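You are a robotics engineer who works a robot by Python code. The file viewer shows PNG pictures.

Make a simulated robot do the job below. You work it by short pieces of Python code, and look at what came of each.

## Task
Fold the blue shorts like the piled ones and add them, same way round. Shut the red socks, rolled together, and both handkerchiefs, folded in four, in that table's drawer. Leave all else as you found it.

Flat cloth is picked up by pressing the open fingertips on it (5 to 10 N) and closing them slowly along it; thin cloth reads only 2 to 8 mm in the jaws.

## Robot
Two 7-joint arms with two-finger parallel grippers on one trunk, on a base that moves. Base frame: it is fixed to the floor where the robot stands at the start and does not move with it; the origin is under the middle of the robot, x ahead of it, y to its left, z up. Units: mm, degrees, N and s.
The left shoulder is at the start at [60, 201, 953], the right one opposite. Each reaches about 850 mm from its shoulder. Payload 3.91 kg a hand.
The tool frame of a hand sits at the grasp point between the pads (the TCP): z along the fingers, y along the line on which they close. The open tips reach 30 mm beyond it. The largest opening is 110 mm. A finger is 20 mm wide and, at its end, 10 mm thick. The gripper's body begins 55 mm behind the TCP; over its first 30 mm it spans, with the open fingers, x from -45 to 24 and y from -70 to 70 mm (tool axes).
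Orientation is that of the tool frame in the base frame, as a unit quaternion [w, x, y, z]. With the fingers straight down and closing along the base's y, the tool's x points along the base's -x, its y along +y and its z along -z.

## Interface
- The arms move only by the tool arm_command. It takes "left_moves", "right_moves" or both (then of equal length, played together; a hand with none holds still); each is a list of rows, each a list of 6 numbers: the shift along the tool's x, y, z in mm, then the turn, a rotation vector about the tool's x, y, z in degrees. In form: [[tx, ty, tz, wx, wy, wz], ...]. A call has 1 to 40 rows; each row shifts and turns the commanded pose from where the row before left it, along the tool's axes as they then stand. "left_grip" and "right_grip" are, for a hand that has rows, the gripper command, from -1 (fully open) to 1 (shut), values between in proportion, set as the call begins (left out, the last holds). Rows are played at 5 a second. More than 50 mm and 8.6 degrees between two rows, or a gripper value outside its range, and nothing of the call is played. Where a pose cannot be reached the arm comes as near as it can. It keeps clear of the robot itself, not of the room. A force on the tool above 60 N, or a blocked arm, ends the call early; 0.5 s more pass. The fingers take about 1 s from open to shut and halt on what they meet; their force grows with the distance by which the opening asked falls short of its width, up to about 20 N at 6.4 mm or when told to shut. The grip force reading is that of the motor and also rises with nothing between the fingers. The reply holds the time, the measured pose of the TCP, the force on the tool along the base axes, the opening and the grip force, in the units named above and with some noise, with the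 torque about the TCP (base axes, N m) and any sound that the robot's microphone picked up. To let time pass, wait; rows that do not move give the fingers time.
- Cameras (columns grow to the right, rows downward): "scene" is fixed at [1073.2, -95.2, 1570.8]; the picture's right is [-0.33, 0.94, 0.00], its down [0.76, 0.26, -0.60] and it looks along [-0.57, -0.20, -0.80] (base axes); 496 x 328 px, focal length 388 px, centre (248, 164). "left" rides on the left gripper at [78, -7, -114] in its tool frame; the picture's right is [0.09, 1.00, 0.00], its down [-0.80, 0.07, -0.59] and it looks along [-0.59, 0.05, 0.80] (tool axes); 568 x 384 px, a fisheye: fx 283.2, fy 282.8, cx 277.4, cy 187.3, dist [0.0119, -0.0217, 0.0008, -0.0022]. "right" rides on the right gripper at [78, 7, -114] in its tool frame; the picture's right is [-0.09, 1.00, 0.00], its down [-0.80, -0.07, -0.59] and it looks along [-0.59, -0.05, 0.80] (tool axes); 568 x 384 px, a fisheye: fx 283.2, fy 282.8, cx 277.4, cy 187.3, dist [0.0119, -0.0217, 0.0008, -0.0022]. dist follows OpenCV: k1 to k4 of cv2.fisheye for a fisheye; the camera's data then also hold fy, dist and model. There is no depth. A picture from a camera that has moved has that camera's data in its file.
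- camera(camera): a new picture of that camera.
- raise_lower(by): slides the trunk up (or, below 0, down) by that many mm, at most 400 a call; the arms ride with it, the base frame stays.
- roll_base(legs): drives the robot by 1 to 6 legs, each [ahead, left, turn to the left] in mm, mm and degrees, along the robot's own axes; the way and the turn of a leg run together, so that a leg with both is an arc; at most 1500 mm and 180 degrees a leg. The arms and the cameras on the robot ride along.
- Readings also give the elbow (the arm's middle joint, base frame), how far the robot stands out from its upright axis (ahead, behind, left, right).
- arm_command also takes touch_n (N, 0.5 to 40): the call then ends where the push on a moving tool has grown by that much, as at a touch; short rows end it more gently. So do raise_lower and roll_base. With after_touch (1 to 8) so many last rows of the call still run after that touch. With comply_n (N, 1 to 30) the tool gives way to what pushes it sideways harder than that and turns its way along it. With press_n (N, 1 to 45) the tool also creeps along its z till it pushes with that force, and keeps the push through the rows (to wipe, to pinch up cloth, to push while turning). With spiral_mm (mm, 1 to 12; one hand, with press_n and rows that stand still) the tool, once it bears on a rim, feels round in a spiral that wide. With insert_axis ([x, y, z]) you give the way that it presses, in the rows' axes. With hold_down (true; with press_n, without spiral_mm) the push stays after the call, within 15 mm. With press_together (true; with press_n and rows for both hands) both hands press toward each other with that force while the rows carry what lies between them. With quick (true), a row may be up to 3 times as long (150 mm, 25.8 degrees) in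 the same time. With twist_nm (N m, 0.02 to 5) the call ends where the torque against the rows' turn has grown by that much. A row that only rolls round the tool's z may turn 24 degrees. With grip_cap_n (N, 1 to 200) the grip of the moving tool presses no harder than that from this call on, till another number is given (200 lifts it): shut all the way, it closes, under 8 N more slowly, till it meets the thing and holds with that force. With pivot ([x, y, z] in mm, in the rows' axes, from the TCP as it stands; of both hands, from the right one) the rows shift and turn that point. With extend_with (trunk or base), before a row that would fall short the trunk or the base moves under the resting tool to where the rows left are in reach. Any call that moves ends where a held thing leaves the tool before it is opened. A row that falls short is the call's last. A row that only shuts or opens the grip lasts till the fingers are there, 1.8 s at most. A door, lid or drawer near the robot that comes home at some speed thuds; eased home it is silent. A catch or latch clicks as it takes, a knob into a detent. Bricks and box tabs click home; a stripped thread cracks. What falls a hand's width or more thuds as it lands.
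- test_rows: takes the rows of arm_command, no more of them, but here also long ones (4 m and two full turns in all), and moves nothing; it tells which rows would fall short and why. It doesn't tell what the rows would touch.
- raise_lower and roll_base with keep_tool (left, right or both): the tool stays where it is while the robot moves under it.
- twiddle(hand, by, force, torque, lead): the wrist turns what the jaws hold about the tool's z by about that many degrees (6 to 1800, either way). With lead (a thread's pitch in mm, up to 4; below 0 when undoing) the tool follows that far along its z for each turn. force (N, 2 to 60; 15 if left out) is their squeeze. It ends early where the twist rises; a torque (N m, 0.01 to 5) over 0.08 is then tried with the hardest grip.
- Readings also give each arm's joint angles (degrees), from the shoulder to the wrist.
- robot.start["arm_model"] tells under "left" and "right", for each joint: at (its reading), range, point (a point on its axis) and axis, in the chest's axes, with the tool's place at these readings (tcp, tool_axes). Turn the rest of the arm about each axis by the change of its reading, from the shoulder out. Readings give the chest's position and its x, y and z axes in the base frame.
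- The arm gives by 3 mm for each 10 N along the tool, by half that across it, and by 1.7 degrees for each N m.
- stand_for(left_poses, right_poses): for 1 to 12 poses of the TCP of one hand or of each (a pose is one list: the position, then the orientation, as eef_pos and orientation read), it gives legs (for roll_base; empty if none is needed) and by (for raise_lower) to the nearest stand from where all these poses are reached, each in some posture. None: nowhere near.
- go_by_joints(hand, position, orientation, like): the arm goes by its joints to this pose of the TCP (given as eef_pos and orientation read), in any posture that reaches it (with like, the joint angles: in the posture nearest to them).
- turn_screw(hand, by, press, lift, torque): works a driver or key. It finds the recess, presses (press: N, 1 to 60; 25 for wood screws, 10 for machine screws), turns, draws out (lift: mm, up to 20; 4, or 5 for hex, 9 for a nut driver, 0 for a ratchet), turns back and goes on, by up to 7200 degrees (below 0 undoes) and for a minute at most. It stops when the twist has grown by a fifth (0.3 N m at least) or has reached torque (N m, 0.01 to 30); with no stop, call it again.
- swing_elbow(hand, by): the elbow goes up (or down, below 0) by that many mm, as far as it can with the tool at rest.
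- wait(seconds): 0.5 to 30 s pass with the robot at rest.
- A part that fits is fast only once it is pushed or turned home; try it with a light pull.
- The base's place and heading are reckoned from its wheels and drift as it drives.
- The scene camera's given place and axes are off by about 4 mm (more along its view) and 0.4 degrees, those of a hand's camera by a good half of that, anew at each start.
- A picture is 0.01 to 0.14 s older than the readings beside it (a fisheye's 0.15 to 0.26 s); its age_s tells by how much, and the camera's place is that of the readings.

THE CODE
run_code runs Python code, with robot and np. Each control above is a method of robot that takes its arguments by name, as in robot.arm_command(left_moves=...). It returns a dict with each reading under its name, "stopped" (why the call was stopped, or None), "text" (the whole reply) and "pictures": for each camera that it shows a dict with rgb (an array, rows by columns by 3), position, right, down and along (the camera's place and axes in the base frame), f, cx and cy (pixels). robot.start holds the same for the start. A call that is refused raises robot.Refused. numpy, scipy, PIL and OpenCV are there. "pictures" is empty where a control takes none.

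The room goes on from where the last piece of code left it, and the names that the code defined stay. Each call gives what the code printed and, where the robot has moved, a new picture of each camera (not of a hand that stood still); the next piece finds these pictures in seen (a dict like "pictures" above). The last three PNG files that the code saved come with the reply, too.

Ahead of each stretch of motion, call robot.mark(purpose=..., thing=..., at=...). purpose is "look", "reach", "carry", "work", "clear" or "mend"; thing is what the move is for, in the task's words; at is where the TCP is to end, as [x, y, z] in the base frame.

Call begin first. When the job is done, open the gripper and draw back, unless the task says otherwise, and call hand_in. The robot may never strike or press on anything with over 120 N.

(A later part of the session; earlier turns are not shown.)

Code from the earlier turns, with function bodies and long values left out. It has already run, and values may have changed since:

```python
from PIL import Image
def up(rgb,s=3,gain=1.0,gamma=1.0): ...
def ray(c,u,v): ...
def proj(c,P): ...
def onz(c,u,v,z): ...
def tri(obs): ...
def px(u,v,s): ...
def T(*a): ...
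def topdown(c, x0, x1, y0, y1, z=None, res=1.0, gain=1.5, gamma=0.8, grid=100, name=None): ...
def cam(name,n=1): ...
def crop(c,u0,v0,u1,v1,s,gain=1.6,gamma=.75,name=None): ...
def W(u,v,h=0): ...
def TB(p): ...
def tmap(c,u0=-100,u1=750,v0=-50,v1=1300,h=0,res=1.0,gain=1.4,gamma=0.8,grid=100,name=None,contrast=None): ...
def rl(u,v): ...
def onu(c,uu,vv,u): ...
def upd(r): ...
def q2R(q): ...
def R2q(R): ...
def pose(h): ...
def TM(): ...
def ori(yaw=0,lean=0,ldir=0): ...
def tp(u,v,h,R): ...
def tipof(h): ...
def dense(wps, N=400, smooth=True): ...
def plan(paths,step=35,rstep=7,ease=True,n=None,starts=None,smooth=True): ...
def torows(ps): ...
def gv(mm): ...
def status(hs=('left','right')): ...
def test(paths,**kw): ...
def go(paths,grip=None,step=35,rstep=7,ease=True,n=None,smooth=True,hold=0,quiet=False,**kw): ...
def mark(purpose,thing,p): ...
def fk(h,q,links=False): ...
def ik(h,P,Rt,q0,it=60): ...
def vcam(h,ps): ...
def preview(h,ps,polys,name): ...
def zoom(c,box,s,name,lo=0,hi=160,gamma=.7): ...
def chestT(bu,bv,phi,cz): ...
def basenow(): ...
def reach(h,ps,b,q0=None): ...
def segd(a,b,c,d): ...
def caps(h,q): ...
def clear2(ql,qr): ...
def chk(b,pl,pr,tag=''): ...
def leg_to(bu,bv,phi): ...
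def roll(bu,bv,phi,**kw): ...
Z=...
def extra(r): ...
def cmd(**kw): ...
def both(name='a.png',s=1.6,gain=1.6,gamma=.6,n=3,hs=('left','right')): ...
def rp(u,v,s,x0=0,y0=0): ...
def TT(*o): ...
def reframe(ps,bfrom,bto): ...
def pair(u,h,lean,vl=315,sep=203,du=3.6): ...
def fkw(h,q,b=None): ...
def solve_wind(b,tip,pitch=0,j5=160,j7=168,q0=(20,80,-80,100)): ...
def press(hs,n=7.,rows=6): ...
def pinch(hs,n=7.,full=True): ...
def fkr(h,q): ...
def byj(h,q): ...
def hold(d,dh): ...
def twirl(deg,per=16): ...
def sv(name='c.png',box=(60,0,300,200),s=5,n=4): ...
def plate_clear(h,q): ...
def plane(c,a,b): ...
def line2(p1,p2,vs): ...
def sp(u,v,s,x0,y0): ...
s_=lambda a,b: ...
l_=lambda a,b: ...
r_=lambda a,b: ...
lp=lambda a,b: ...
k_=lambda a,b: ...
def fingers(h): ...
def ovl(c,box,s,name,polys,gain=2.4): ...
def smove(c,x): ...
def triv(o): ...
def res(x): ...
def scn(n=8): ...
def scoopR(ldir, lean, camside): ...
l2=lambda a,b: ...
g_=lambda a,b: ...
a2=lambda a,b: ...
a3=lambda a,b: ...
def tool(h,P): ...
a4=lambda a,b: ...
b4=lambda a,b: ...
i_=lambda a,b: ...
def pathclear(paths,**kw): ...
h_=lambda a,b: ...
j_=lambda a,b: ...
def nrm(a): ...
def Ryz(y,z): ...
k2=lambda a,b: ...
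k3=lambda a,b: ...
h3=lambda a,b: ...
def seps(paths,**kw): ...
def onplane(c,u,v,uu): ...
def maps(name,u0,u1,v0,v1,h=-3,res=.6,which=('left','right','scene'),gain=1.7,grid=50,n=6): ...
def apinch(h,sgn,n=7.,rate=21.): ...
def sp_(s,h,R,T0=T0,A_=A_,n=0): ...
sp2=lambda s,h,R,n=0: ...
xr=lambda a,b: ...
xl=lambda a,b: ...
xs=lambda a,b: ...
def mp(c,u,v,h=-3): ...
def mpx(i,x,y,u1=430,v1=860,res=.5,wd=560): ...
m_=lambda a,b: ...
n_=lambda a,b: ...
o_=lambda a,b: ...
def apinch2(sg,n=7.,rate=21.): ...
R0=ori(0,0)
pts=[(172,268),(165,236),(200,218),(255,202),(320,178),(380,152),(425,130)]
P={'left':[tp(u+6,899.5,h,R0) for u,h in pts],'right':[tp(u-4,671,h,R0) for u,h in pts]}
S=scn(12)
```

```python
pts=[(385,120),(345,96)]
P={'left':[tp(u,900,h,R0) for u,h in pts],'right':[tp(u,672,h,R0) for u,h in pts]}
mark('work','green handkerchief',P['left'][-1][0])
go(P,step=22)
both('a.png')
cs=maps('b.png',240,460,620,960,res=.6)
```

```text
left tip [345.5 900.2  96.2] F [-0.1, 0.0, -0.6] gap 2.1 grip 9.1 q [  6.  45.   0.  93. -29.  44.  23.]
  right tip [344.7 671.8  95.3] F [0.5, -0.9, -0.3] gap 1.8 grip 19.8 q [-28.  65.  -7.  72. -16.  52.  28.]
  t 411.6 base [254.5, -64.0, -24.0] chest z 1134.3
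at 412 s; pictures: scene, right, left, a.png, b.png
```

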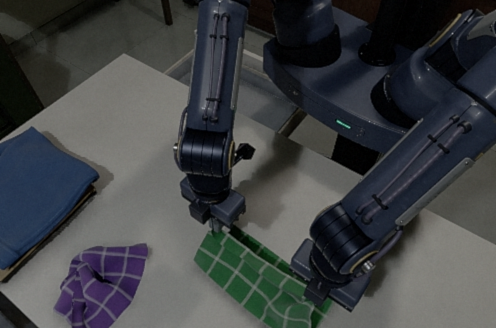

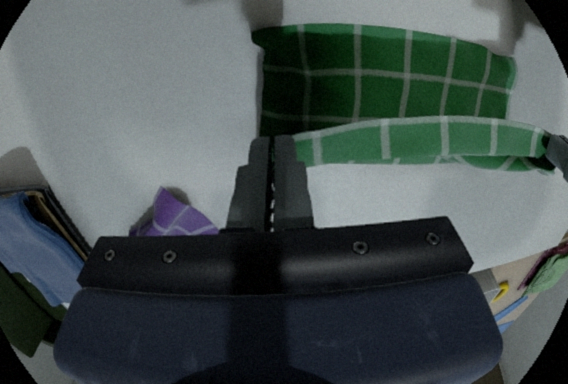

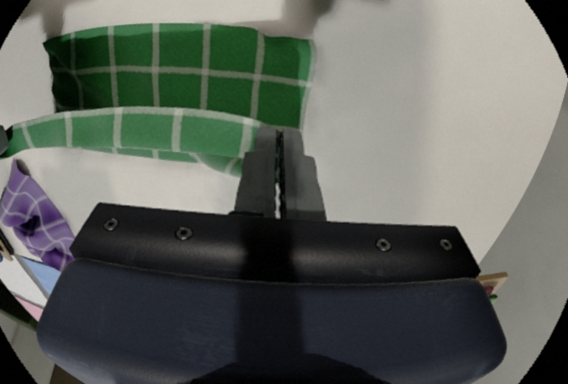

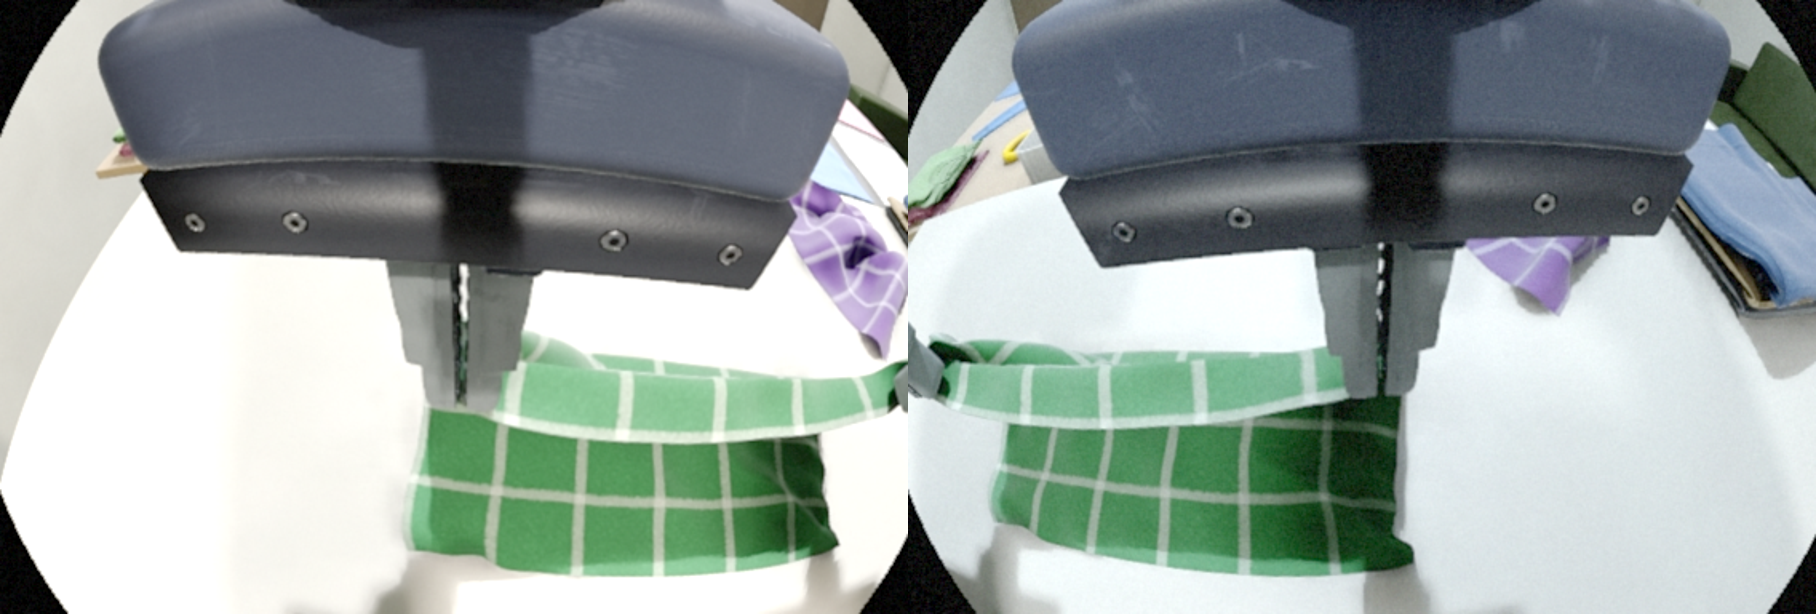

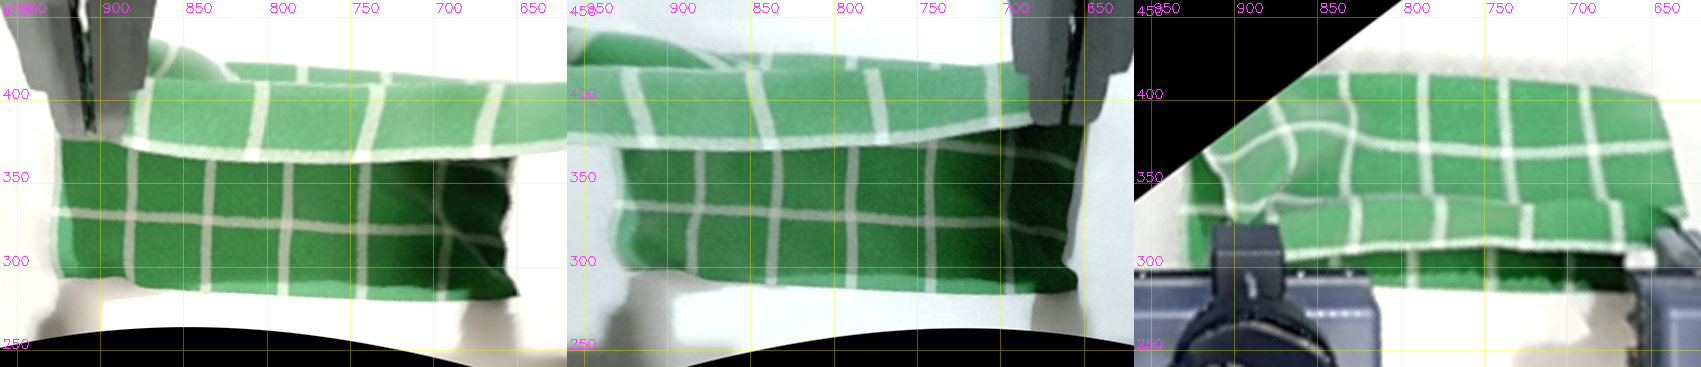

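```python
RL=ori(-2,0)
P={'left':[tp(323,901,62,RL),tp(306,902,26,RL),tp(301,902,7,RL)],'right':[tp(317,674,62,RL),tp(298,675,26,RL),tp(293,675,7,RL)]}
mark('work','green handkerchief',P['left'][-1][0])
go(P,step=18)
both('a.png')
cs=maps('b.png',240,460,620,960,res=.6)
```

```text
left tip [301.4 901.5   7.1] F [-0.3, -0.2, 0.4] gap 2.1 grip 8.8 q [  6.  53.  -6. 101. -35.  26.  27.]
  right tip [293.1 675.7   7.9] F [0.5, -1.0, 0.1] gap 1.8 grip 19.9 q [-29.  71.  -9.  83. -16.  36.  33.]
  t 413.7 base [254.5, -64.0, -24.0] chest z 1134.3
at 414 s; pictures: scene, right, left, a.png, b.png
```

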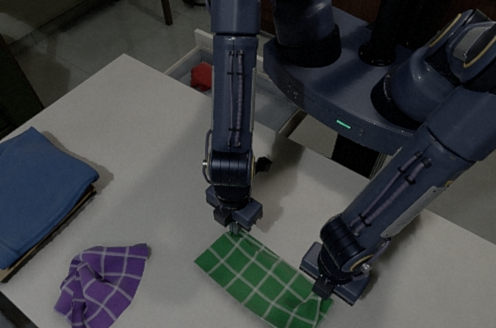

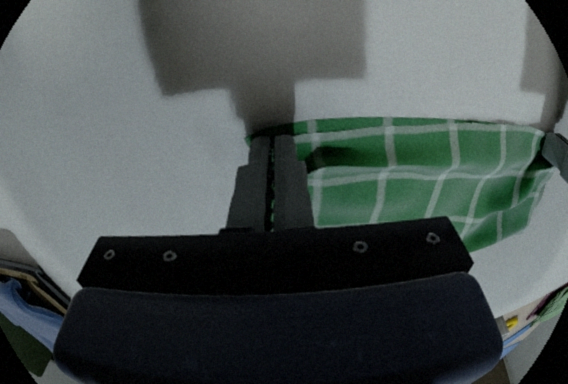

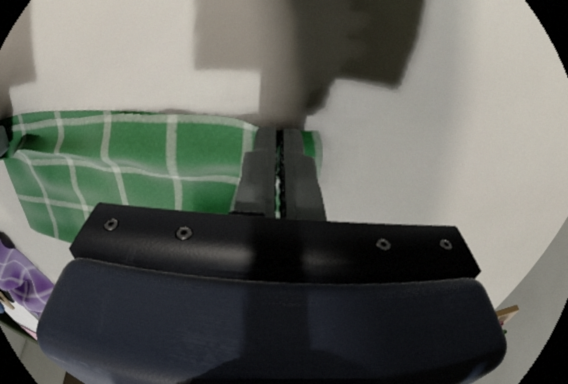

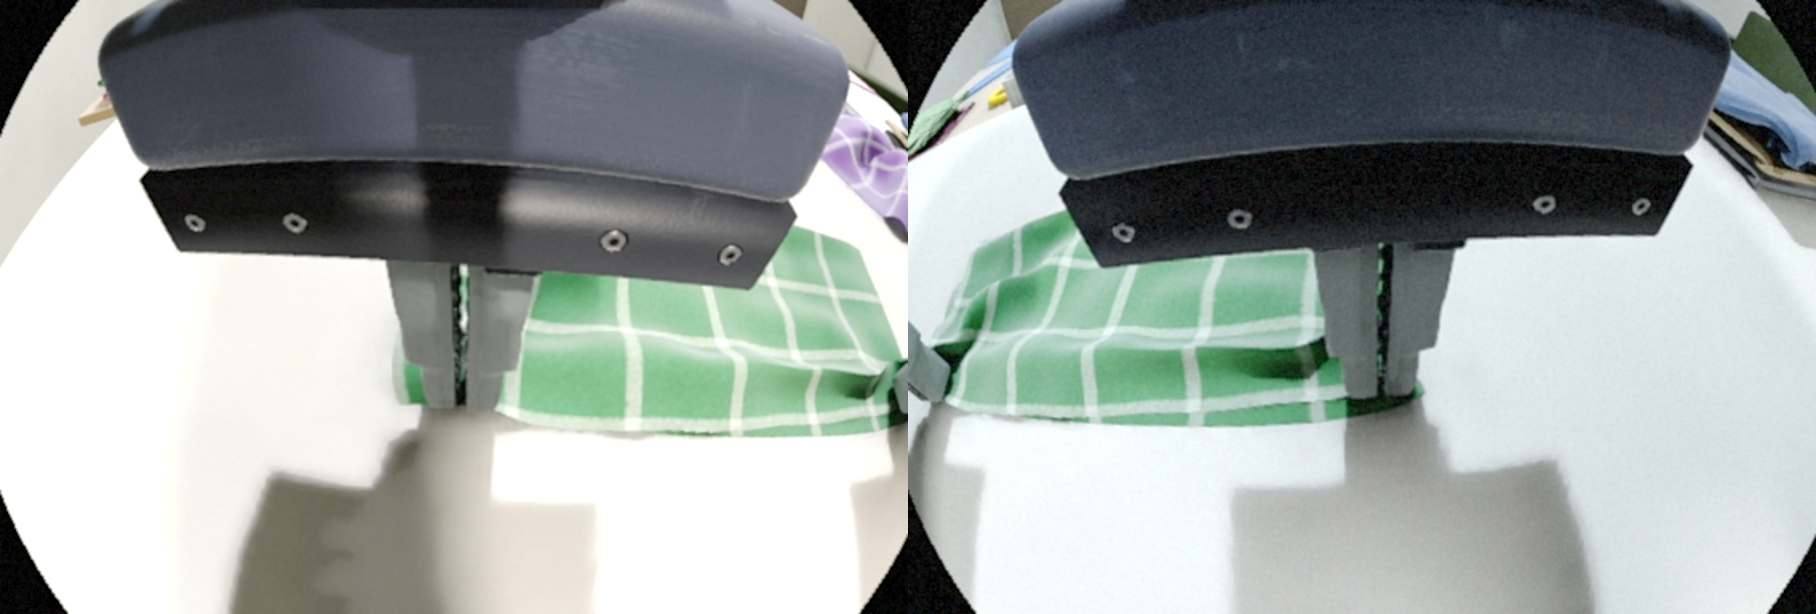

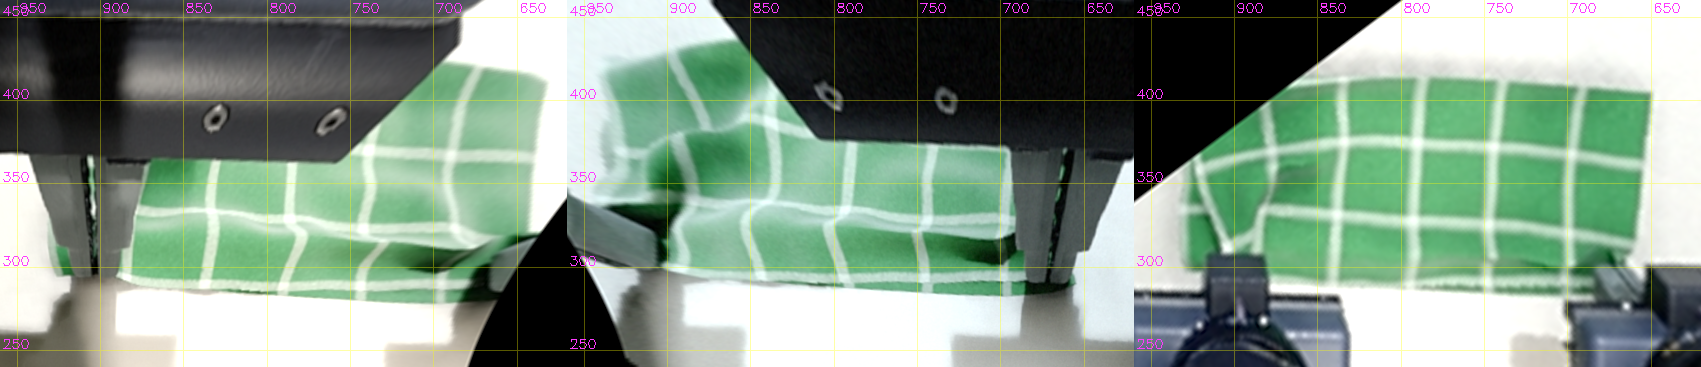

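```python
mark('work','green handkerchief',tp(300,902,0,RL)[0])
go({'left':[tp(300,902,-0.5,RL)],'right':[tp(289,675,-0.5,RL)]},n=3)
# open with the inner fingers kept still
N=7
cmd(left_moves=[Z]+[[0,14/N,0,0,0,0]]*N,right_moves=[Z]+[[0,-12/N,0,0,0,0]]*N,left_grip=gv(30),right_grip=gv(26),grip_cap_n=7.8)
status()
both('a.png')
cs=maps('b.png',240,460,620,960,res=.6)
```

```text
left tip [299.6 901.8  -1.3] F [0.0, -0.1, -0.3] gap 2.1 grip 9.8 q [  6.  54.  -7. 100. -35.  26.  28.]
  right tip [288.7 674.5  -0.7] F [0.1, -1.1, -0.1] gap 1.8 grip 20.0 q [-29.  72. -10.  84. -16.  34.  34.]
  t 414.8 base [254.5, -64.0, -24.0] chest z 1134.3
  left tip [ 3.002e+02  9.163e+02 -5.000e-01] F [0.1, -0.2, 0.0] gap 30.2 grip 0.0 q [  8.  54.  -6. 100. -35.  26.  26.]
  right tip [288.2 662.9  -1. ] F [0.3, -1.0, -0.1] gap 25.7 grip 0.2 q [-28.  71. -10.  85. -17.  33.  33.]
  t 421.6 base [254.5, -64.0, -24.0] chest z 1134.3
at 422 s; pictures: scene, right, left, a.png, b.png
```

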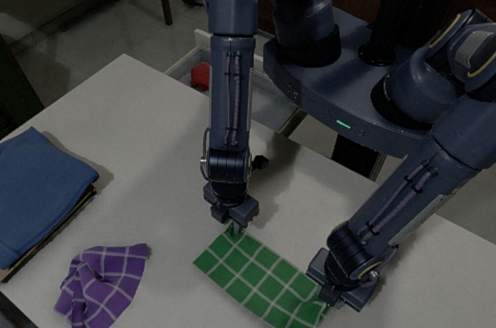

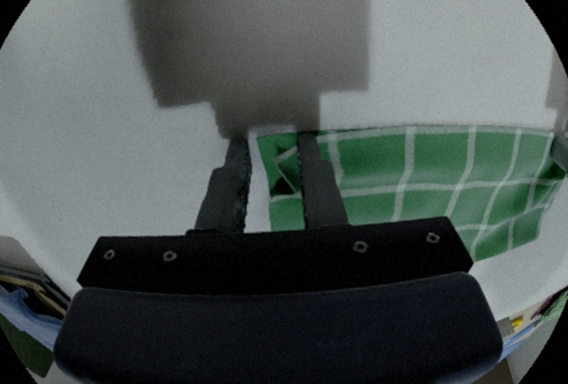

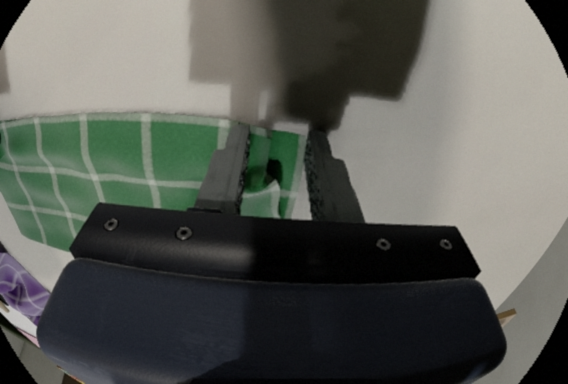

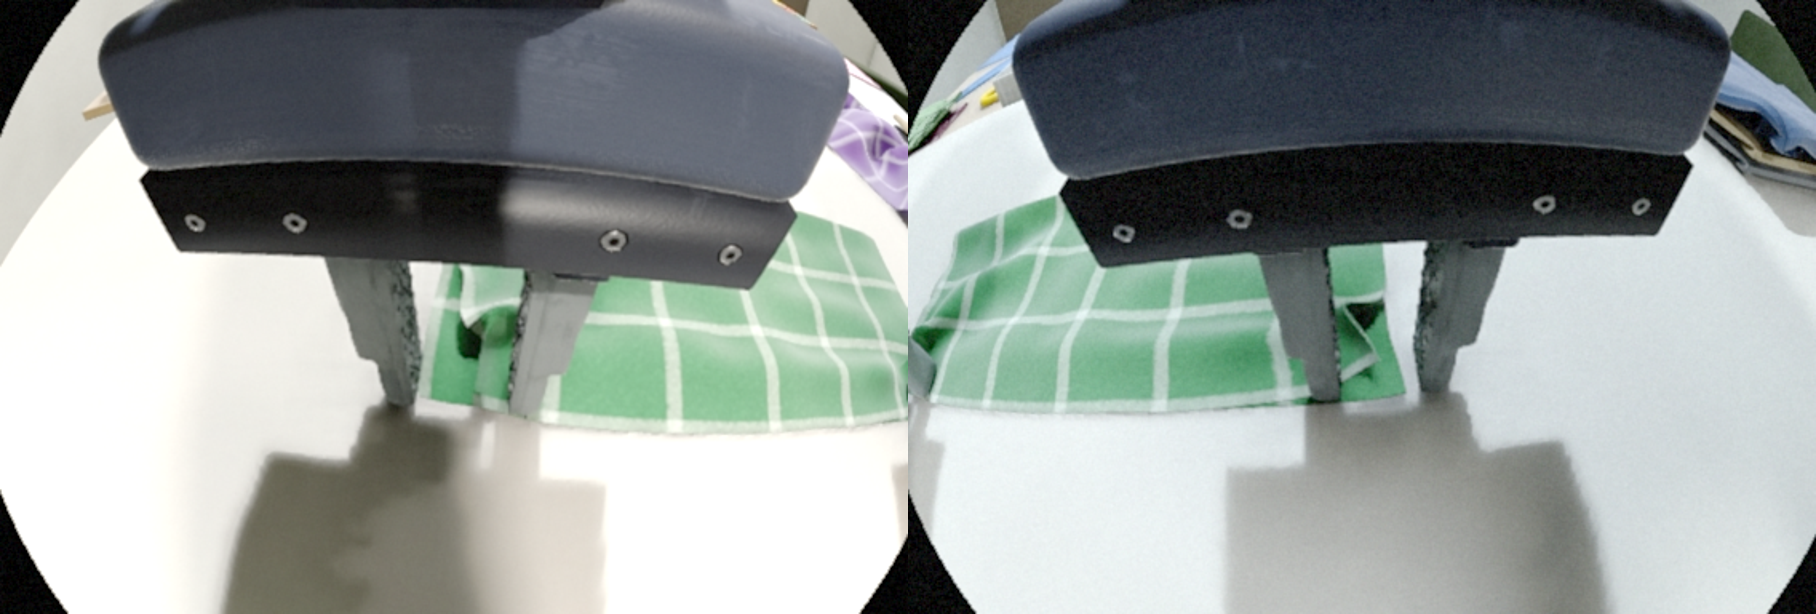

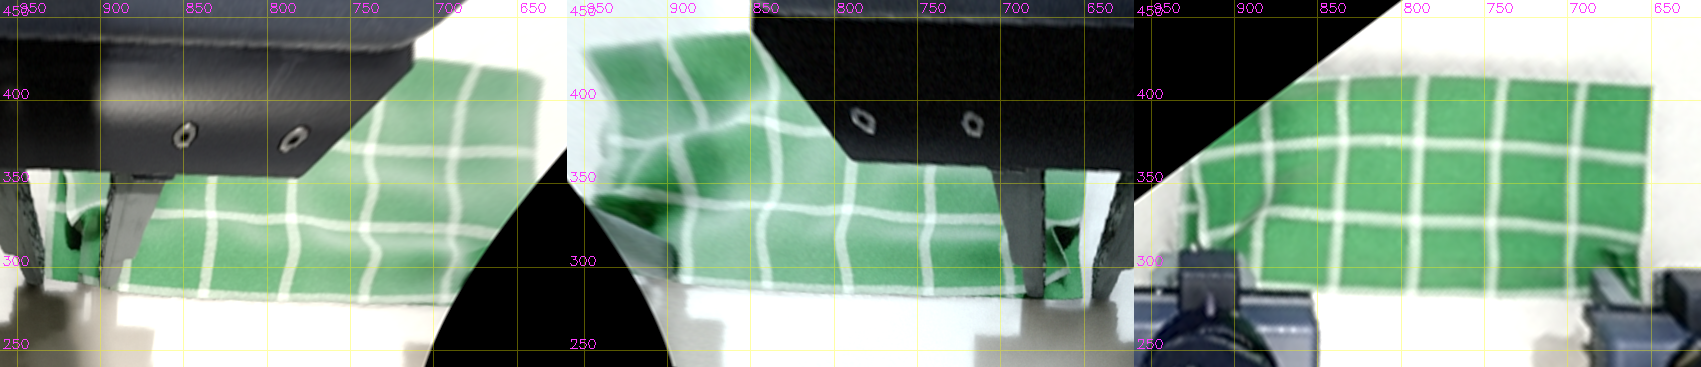

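```python
RL=ori(-2,0)
P={'left':[tp(300,917,18,RL),tp(322,918,34,RL),tp(351,915,28,RL)],'right':[tp(288,662,18,RL),tp(288,645,55,RL),tp(295,610,95,RL)]}
mark('reach','green handkerchief',P['left'][-1][0])
go(P,step=22,grip={'left':38,'right':40},grip_cap_n=200)
both('a.png')
cs=maps('b.png',240,460,620,960,res=.6)
```

```text
left tip [351.2 914.2  27.2] F [-0.1, 0.2, -0.1] gap 38.2 grip 0.1 q [ 10.  54.  -1.  90. -33.  37.  21.]
  right tip [295.4 610.1  94.4] F [0.3, -1.1, -0.3] gap 39.8 grip 0.1 q [-24.  56.  -9.  90. -17.  43.  26.]
  t 423.4 base [254.5, -64.0, -24.0] chest z 1135.3
at 423 s; pictures: scene, right, left, a.png, b.png
```

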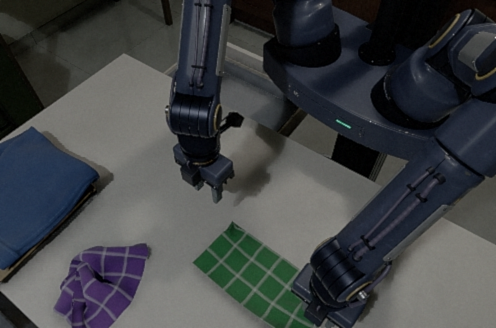

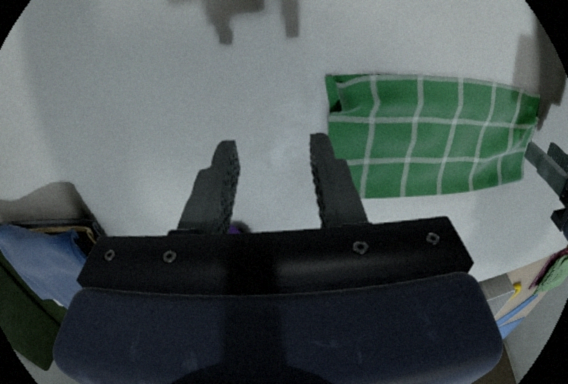

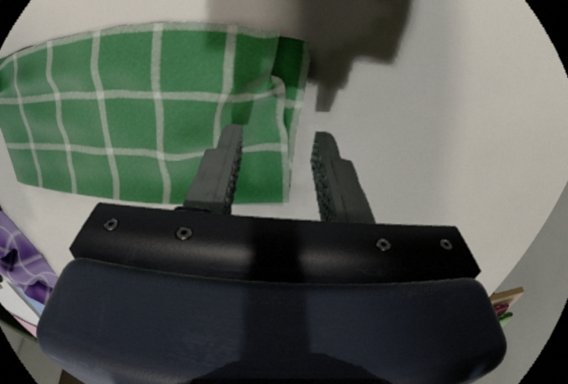

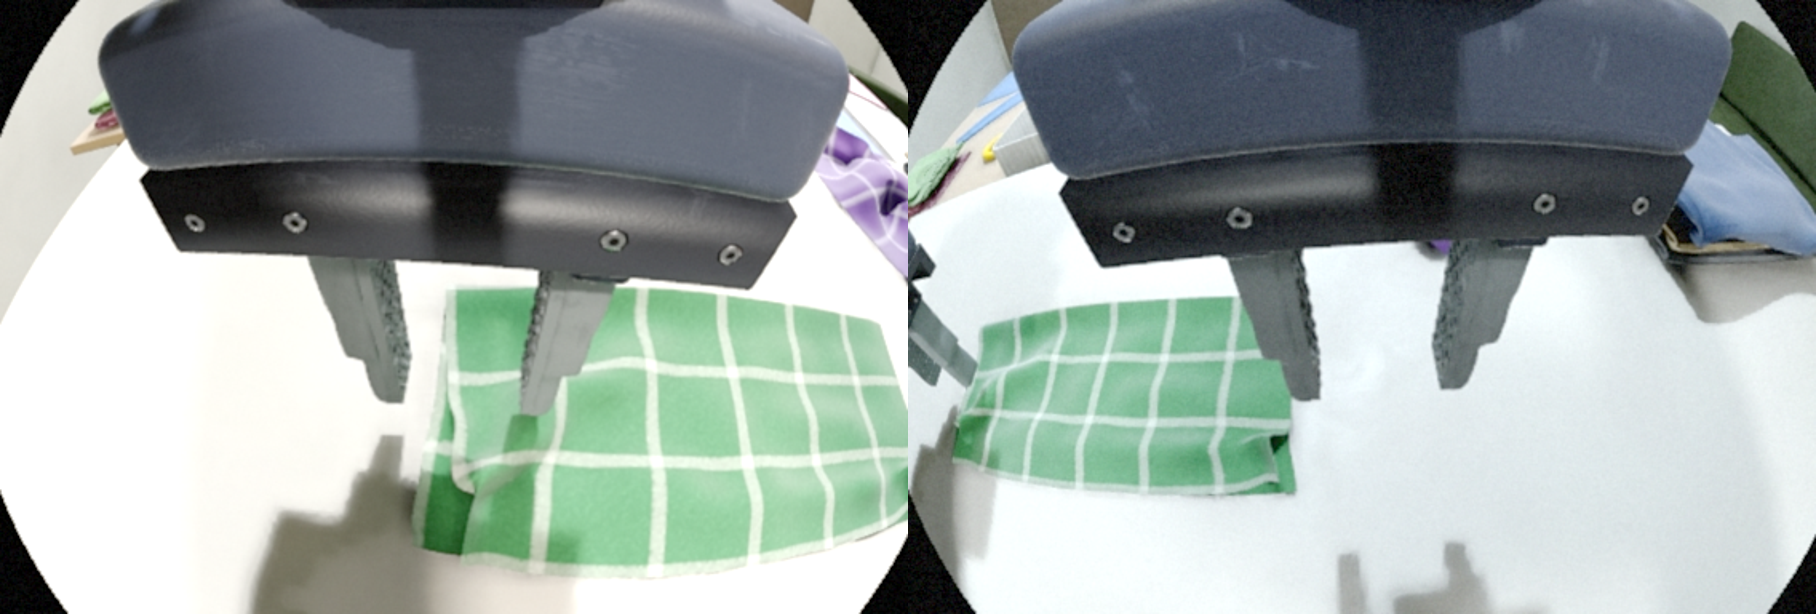

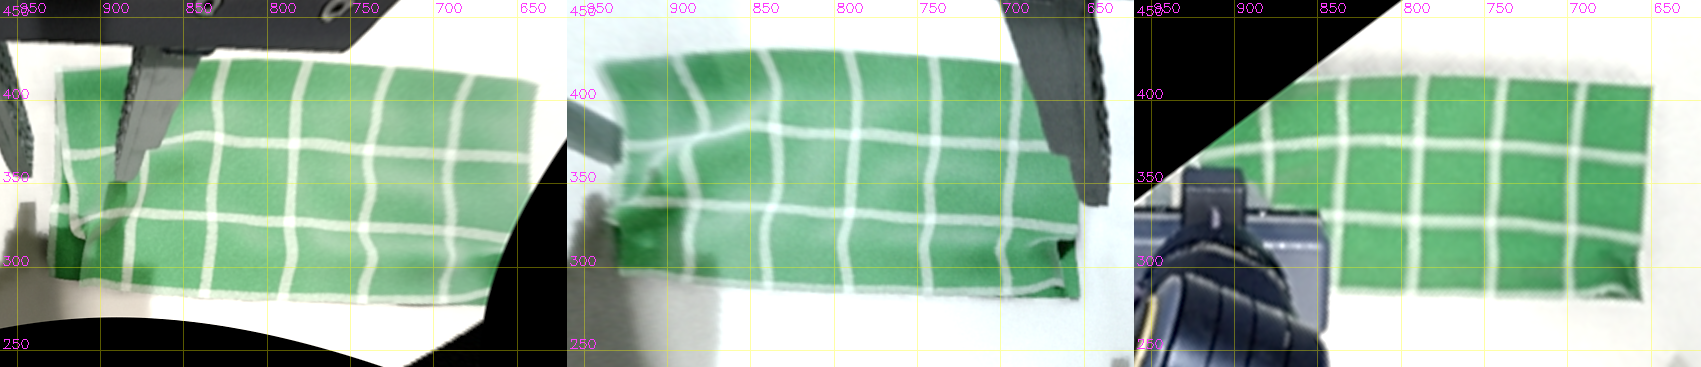

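```python
def foldpath(p0,p1,yaw,ldir,H=92,lean=45,hend=14):
    fr=[.07,.24,.5,.76,.93,1.];hs=[30,72,H,68,32,hend];ls=[2,10,24,37,43,45]
    return [tp(p0[0]+(p1[0]-p0[0])*f,p0[1]+(p1[1]-p0[1])*f,h*(H/92 if 0<i<4 else 1) if i!=2 else H,ori(yaw,l*lean/45,ldir)) for i,(f,h,l) in enumerate(zip(fr,hs,ls))]
FP=foldpath((357,895),(346,686),-2,88)
RP=ori(10,0)
P={'left':[tp(357,913,2,ori(-2,2,-90))]+FP,'right':[tp(270,560,120,RP),tp(230,470,140,RP),tp(200,400,150,RP)]+[tp(200,400,150,RP)]*4}
r=test({'left':P['left']});r=test({'right':P['right'][:3]})
print(pathclear(P))
```

```text
left hand would fall short: row 8, 9, 10, 11, 12 (row 8: the arm would meet the other arm; short by 27.0 mm and 5.0 degrees; the last pose is in reach with the trunk moved by -350.0 mm; with extend_with the robot looks for a place from which the rows are in reach)
every row is in reach
clear min 69 end 69 {'left': array([-33.,  98., -18.,  39., -32.,  87.,  50.]), 'right': array([ -1.,  30., -10., 109., -23.,  42.,  -8.])}
69
at 423 s; pictures: scene
```

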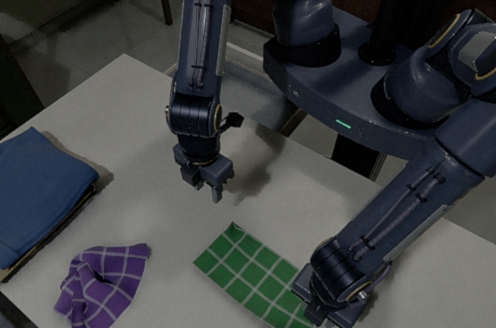

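```python
for park in [(200,400,150),(230,440,120),(260,400,110),(180,470,110)]:
    a=np.array([295,610,95.]);b=np.array(park,float)
    Rr=[tp(*(a+(b-a)*f),ori(0,0)) for f in (.15,.4,.7,.92,1,1,1)]
    P={'left':[tp(357,913,2,ori(-2,2,-90))]+FP,'right':Rr}
    print(park);r=test(P);pathclear(P)
```

```text
(200, 400, 150)
every row is in reach
clear min 63 end 63 {'left': array([-33.,  98., -18.,  39., -32.,  87.,  50.]), 'right': array([ -3.,  30., -12., 109., -21.,  41.,   1.])}
(230, 440, 120)
every row is in reach
clear min 10 end 10 {'left': array([-33.,  98., -18.,  39., -32.,  87.,  50.]), 'right': array([ -7.,  39., -11., 105., -21.,  39.,   7.])}
(260, 400, 110)
every row is in reach
clear min 24 end 24 {'left': array([-33.,  98., -18.,  39., -32.,  87.,  50.]), 'right': array([ -1.,  42., -10.,  96., -20.,  42.,   1.])}
(180, 470, 110)
every row is in reach
clear min 25 end 25 {'left': array([-33.,  98., -18.,  39., -32.,  87.,  50.]), 'right': array([-13.,  36., -14., 116., -23.,  31.,  14.])}
at 423 s; pictures: scene
```

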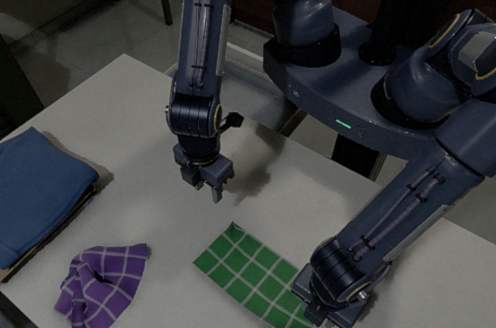

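```python
RC=ori(-2,2,-90)
mark('reach','green handkerchief',tp(357,912,-2,RC)[0])
go({'left':[tp(357,912,3,RC)]},n=3)
press(['left'],n=6,rows=4)
c=cam('left',4);a=np.array(up(c['rgb'][::-1,::-1][130:330,200:400],4,1.6,.6))
mark('work','green handkerchief',tp(357,894,-2,RC)[0])
apinch2({'left':-1},n=8)
c=cam('left',4);b=np.array(up(c['rgb'][::-1,::-1][130:330,200:400],4,1.6,.6))
Image.fromarray(np.hstack([a,b])).save('a.png')
cs=maps('b.png',240,460,620,960,res=.6)
```

```text
left tip [357.1 912.7   3.3] F [-0.4, 0.3, -0.3] gap 38.2 grip 0.0 q [ 13.  57.   0.  87. -32.  35.  19.]
  t 424.5 base [254.5, -64.0, -24.0] chest z 1135.3
  left tip [357.2 911.7  -3.2] F [-2.3, 0.8, 7.8] gap 38.2 grip 0.1 q [ 13.  58.   0.  87. -32.  35.  19.]
  t 425.6 base [254.4, -64.0, -24.0] chest z 1135.5
  left tip [357.8 893.8  -2.8] F [-1.0, 1.0, 8.7] gap 4.4 grip 7.1 q [ 11.  59.  -0.  87. -32.  34.  21.]
  t 427.8 base [254.4, -64.0, -24.0] chest z 1135.4
at 428 s; pictures: scene, left, a.png, b.png
```

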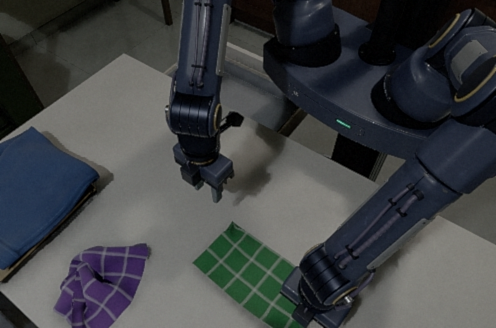

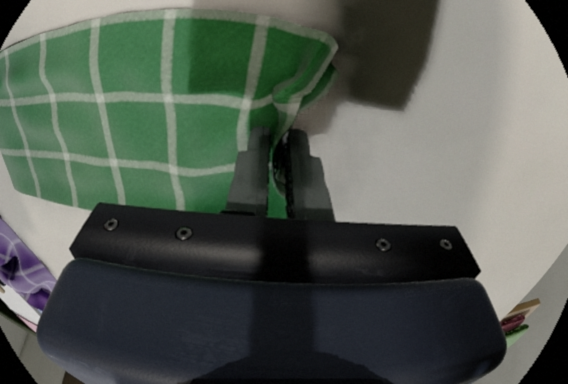

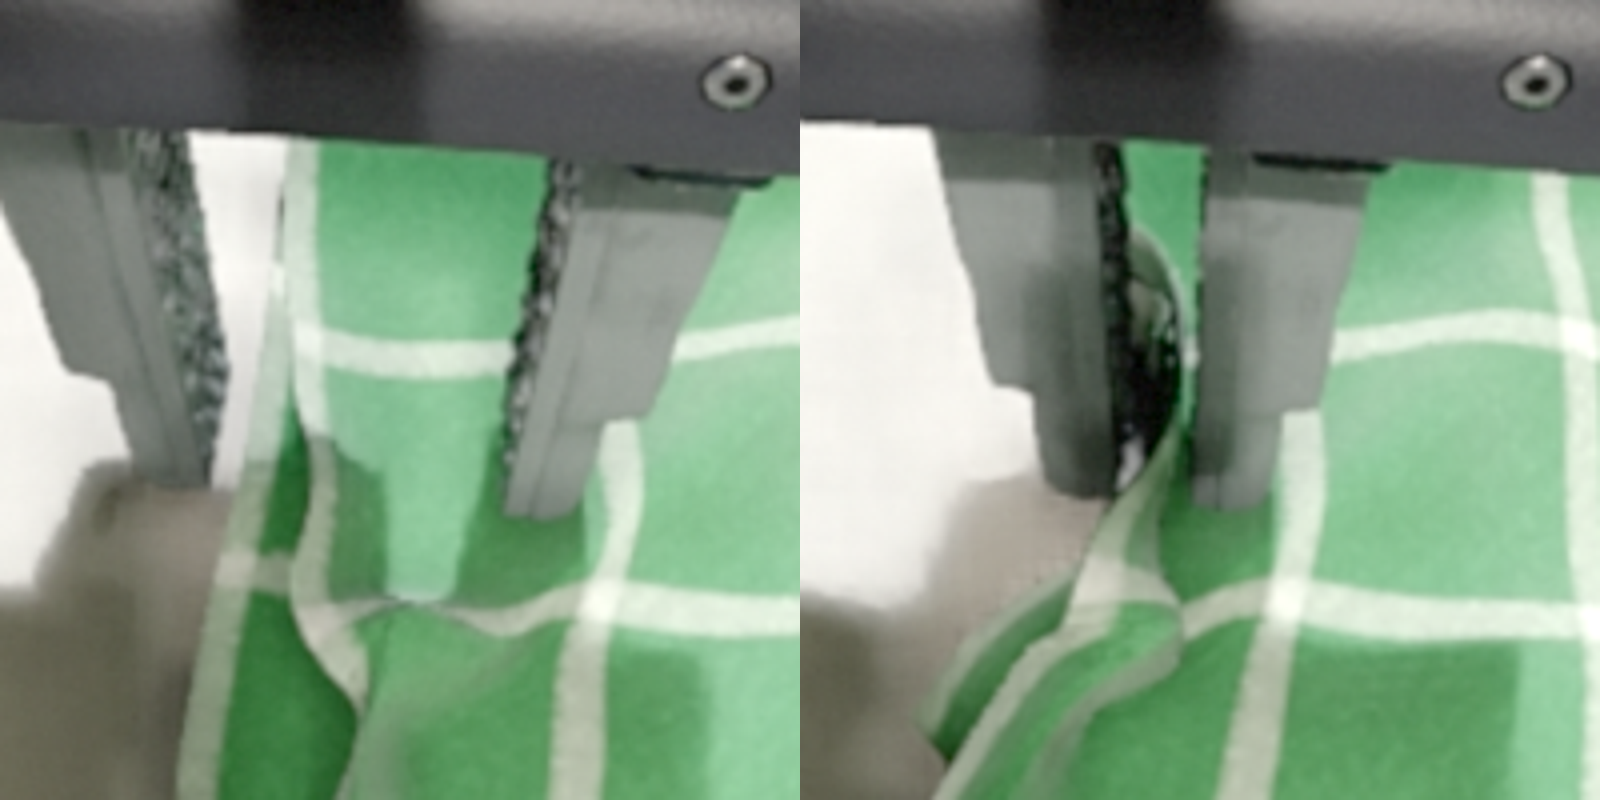

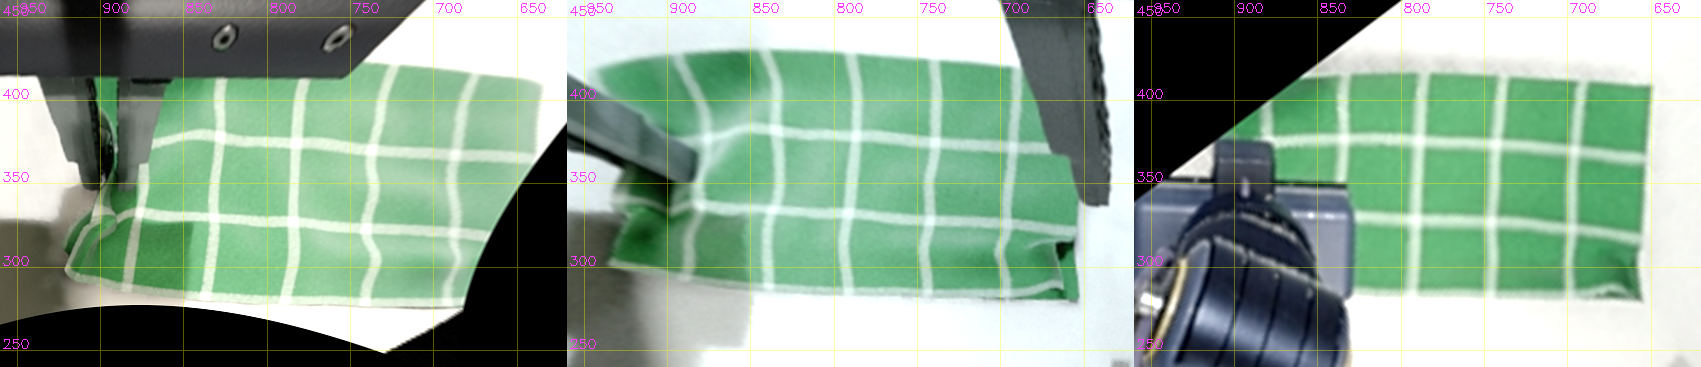

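```python
cmd(left_moves=[Z],left_grip=1,grip_cap_n=200);status(['left'])
FP=foldpath((357.5,894),(346,686),-2,88)
a=np.array([295,610,95.]);b=np.array([200,405,140.])
P={'left':FP[:3],'right':[tp(*(a+(b-a)*f),ori(0,0)) for f in (.2,.6,1)]}
mark('work','green handkerchief',FP[-1][0])
go(P,step=28,rstep=5)
both('a.png')
sv('c.png',box=(130,120,400,328),s=4)
```

```text
left tip [357.7 893.8  -2.8] F [-0.7, 0.8, 9.0] gap 4.4 grip 6.8 q [ 10.  59.  -0.  87. -32.  34.  21.]
  t 428.1 base [254.4, -64.0, -24.0] chest z 1135.4
  left tip [351.1 790.3  88.5] F [-0.3, 0.0, 0.3] gap 2.9 grip 3.6 q [-22.  63. -12.  79. -36.  61.  46.]
  right tip [199.7 406.  139.7] F [0.0, -1.2, -0.4] gap 39.8 grip 0.1 q [ -4.  31. -13. 110. -22.  39.   2.]
  t 431.3 base [254.5, -64.0, -24.0] chest z 1135.3
  off by left [-0.3  0.3 -3.5]
at 431 s; pictures: scene, right, left, a.png, c.png
```

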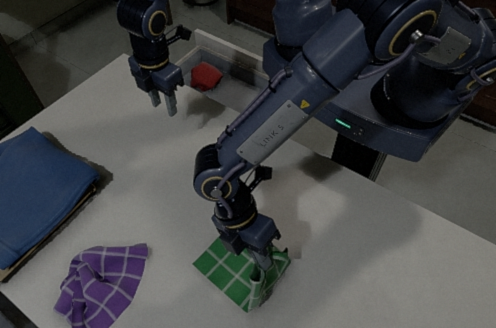

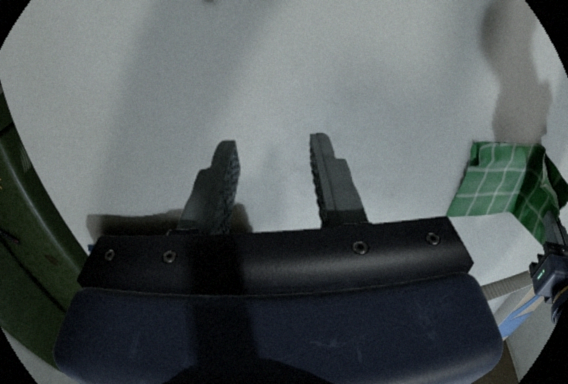

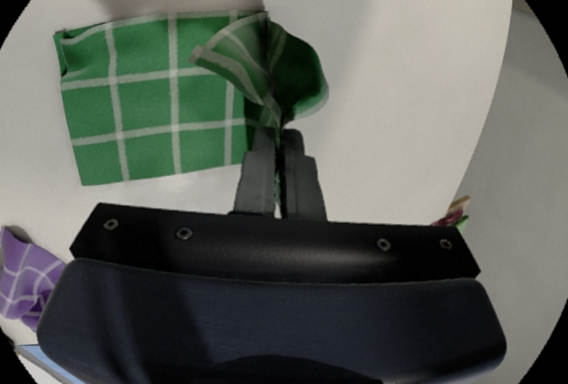

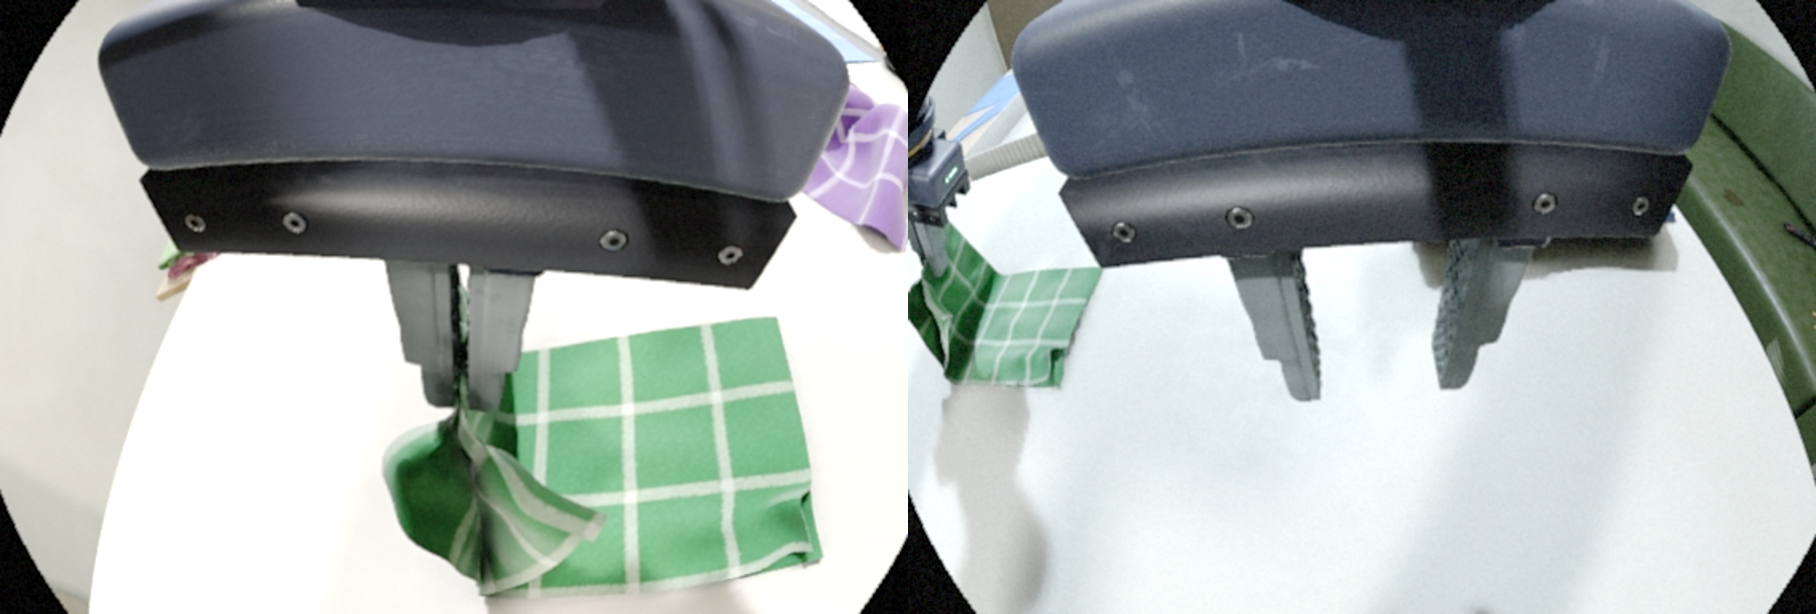

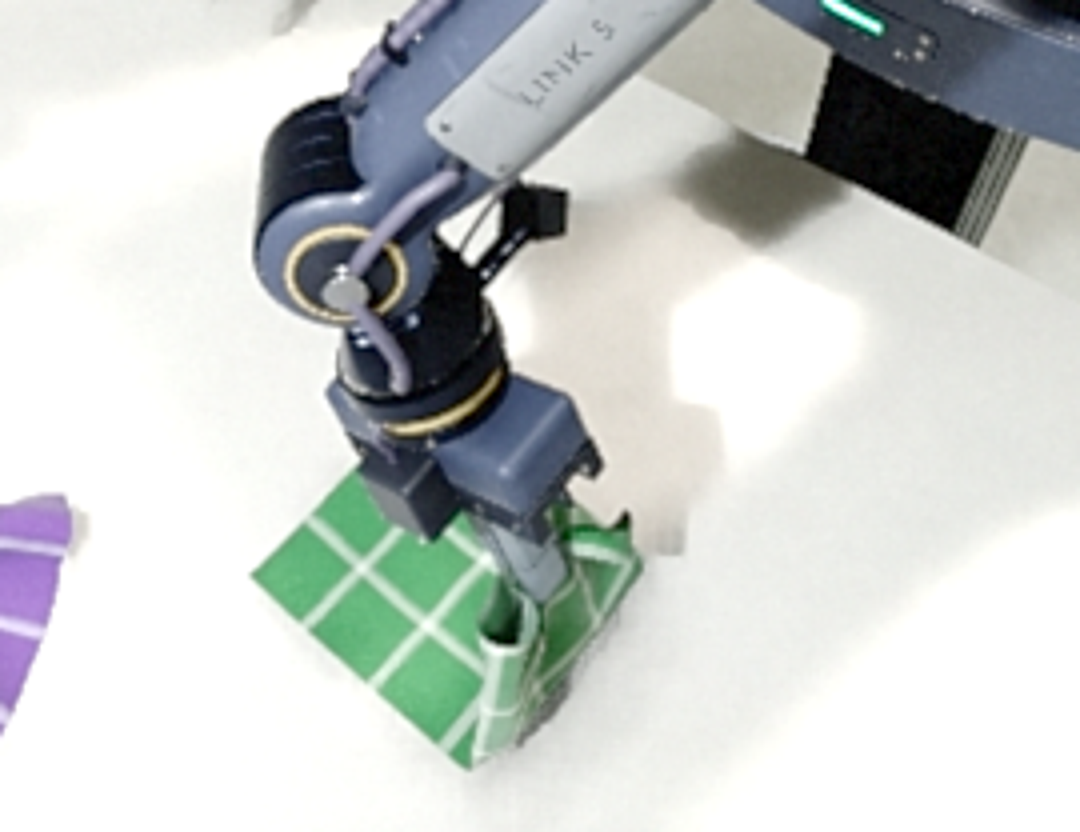

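```python
P={'left':[tp(349,748,88,ori(-2,32,88)),tp(347,714,66,ori(-2,39,88)),tp(346,695,38,ori(-2,44,88))]}
r=test(P)
if 'every row' in r['text']:
    go(P,step=20,rstep=5)
    both('a.png')
    sv('c.png',box=(130,120,400,328),s=4)
```

```text
every row is in reach
  left tip [346.1 695.1  37.2] F [0.2, -0.5, 0.1] gap 2.9 grip 3.4 q [-33.  91. -14.  48. -36.  84.  52.]
  t 433.4 base [254.4, -64.0, -24.0] chest z 1135.3
at 434 s; pictures: scene, left, a.png, c.png
```

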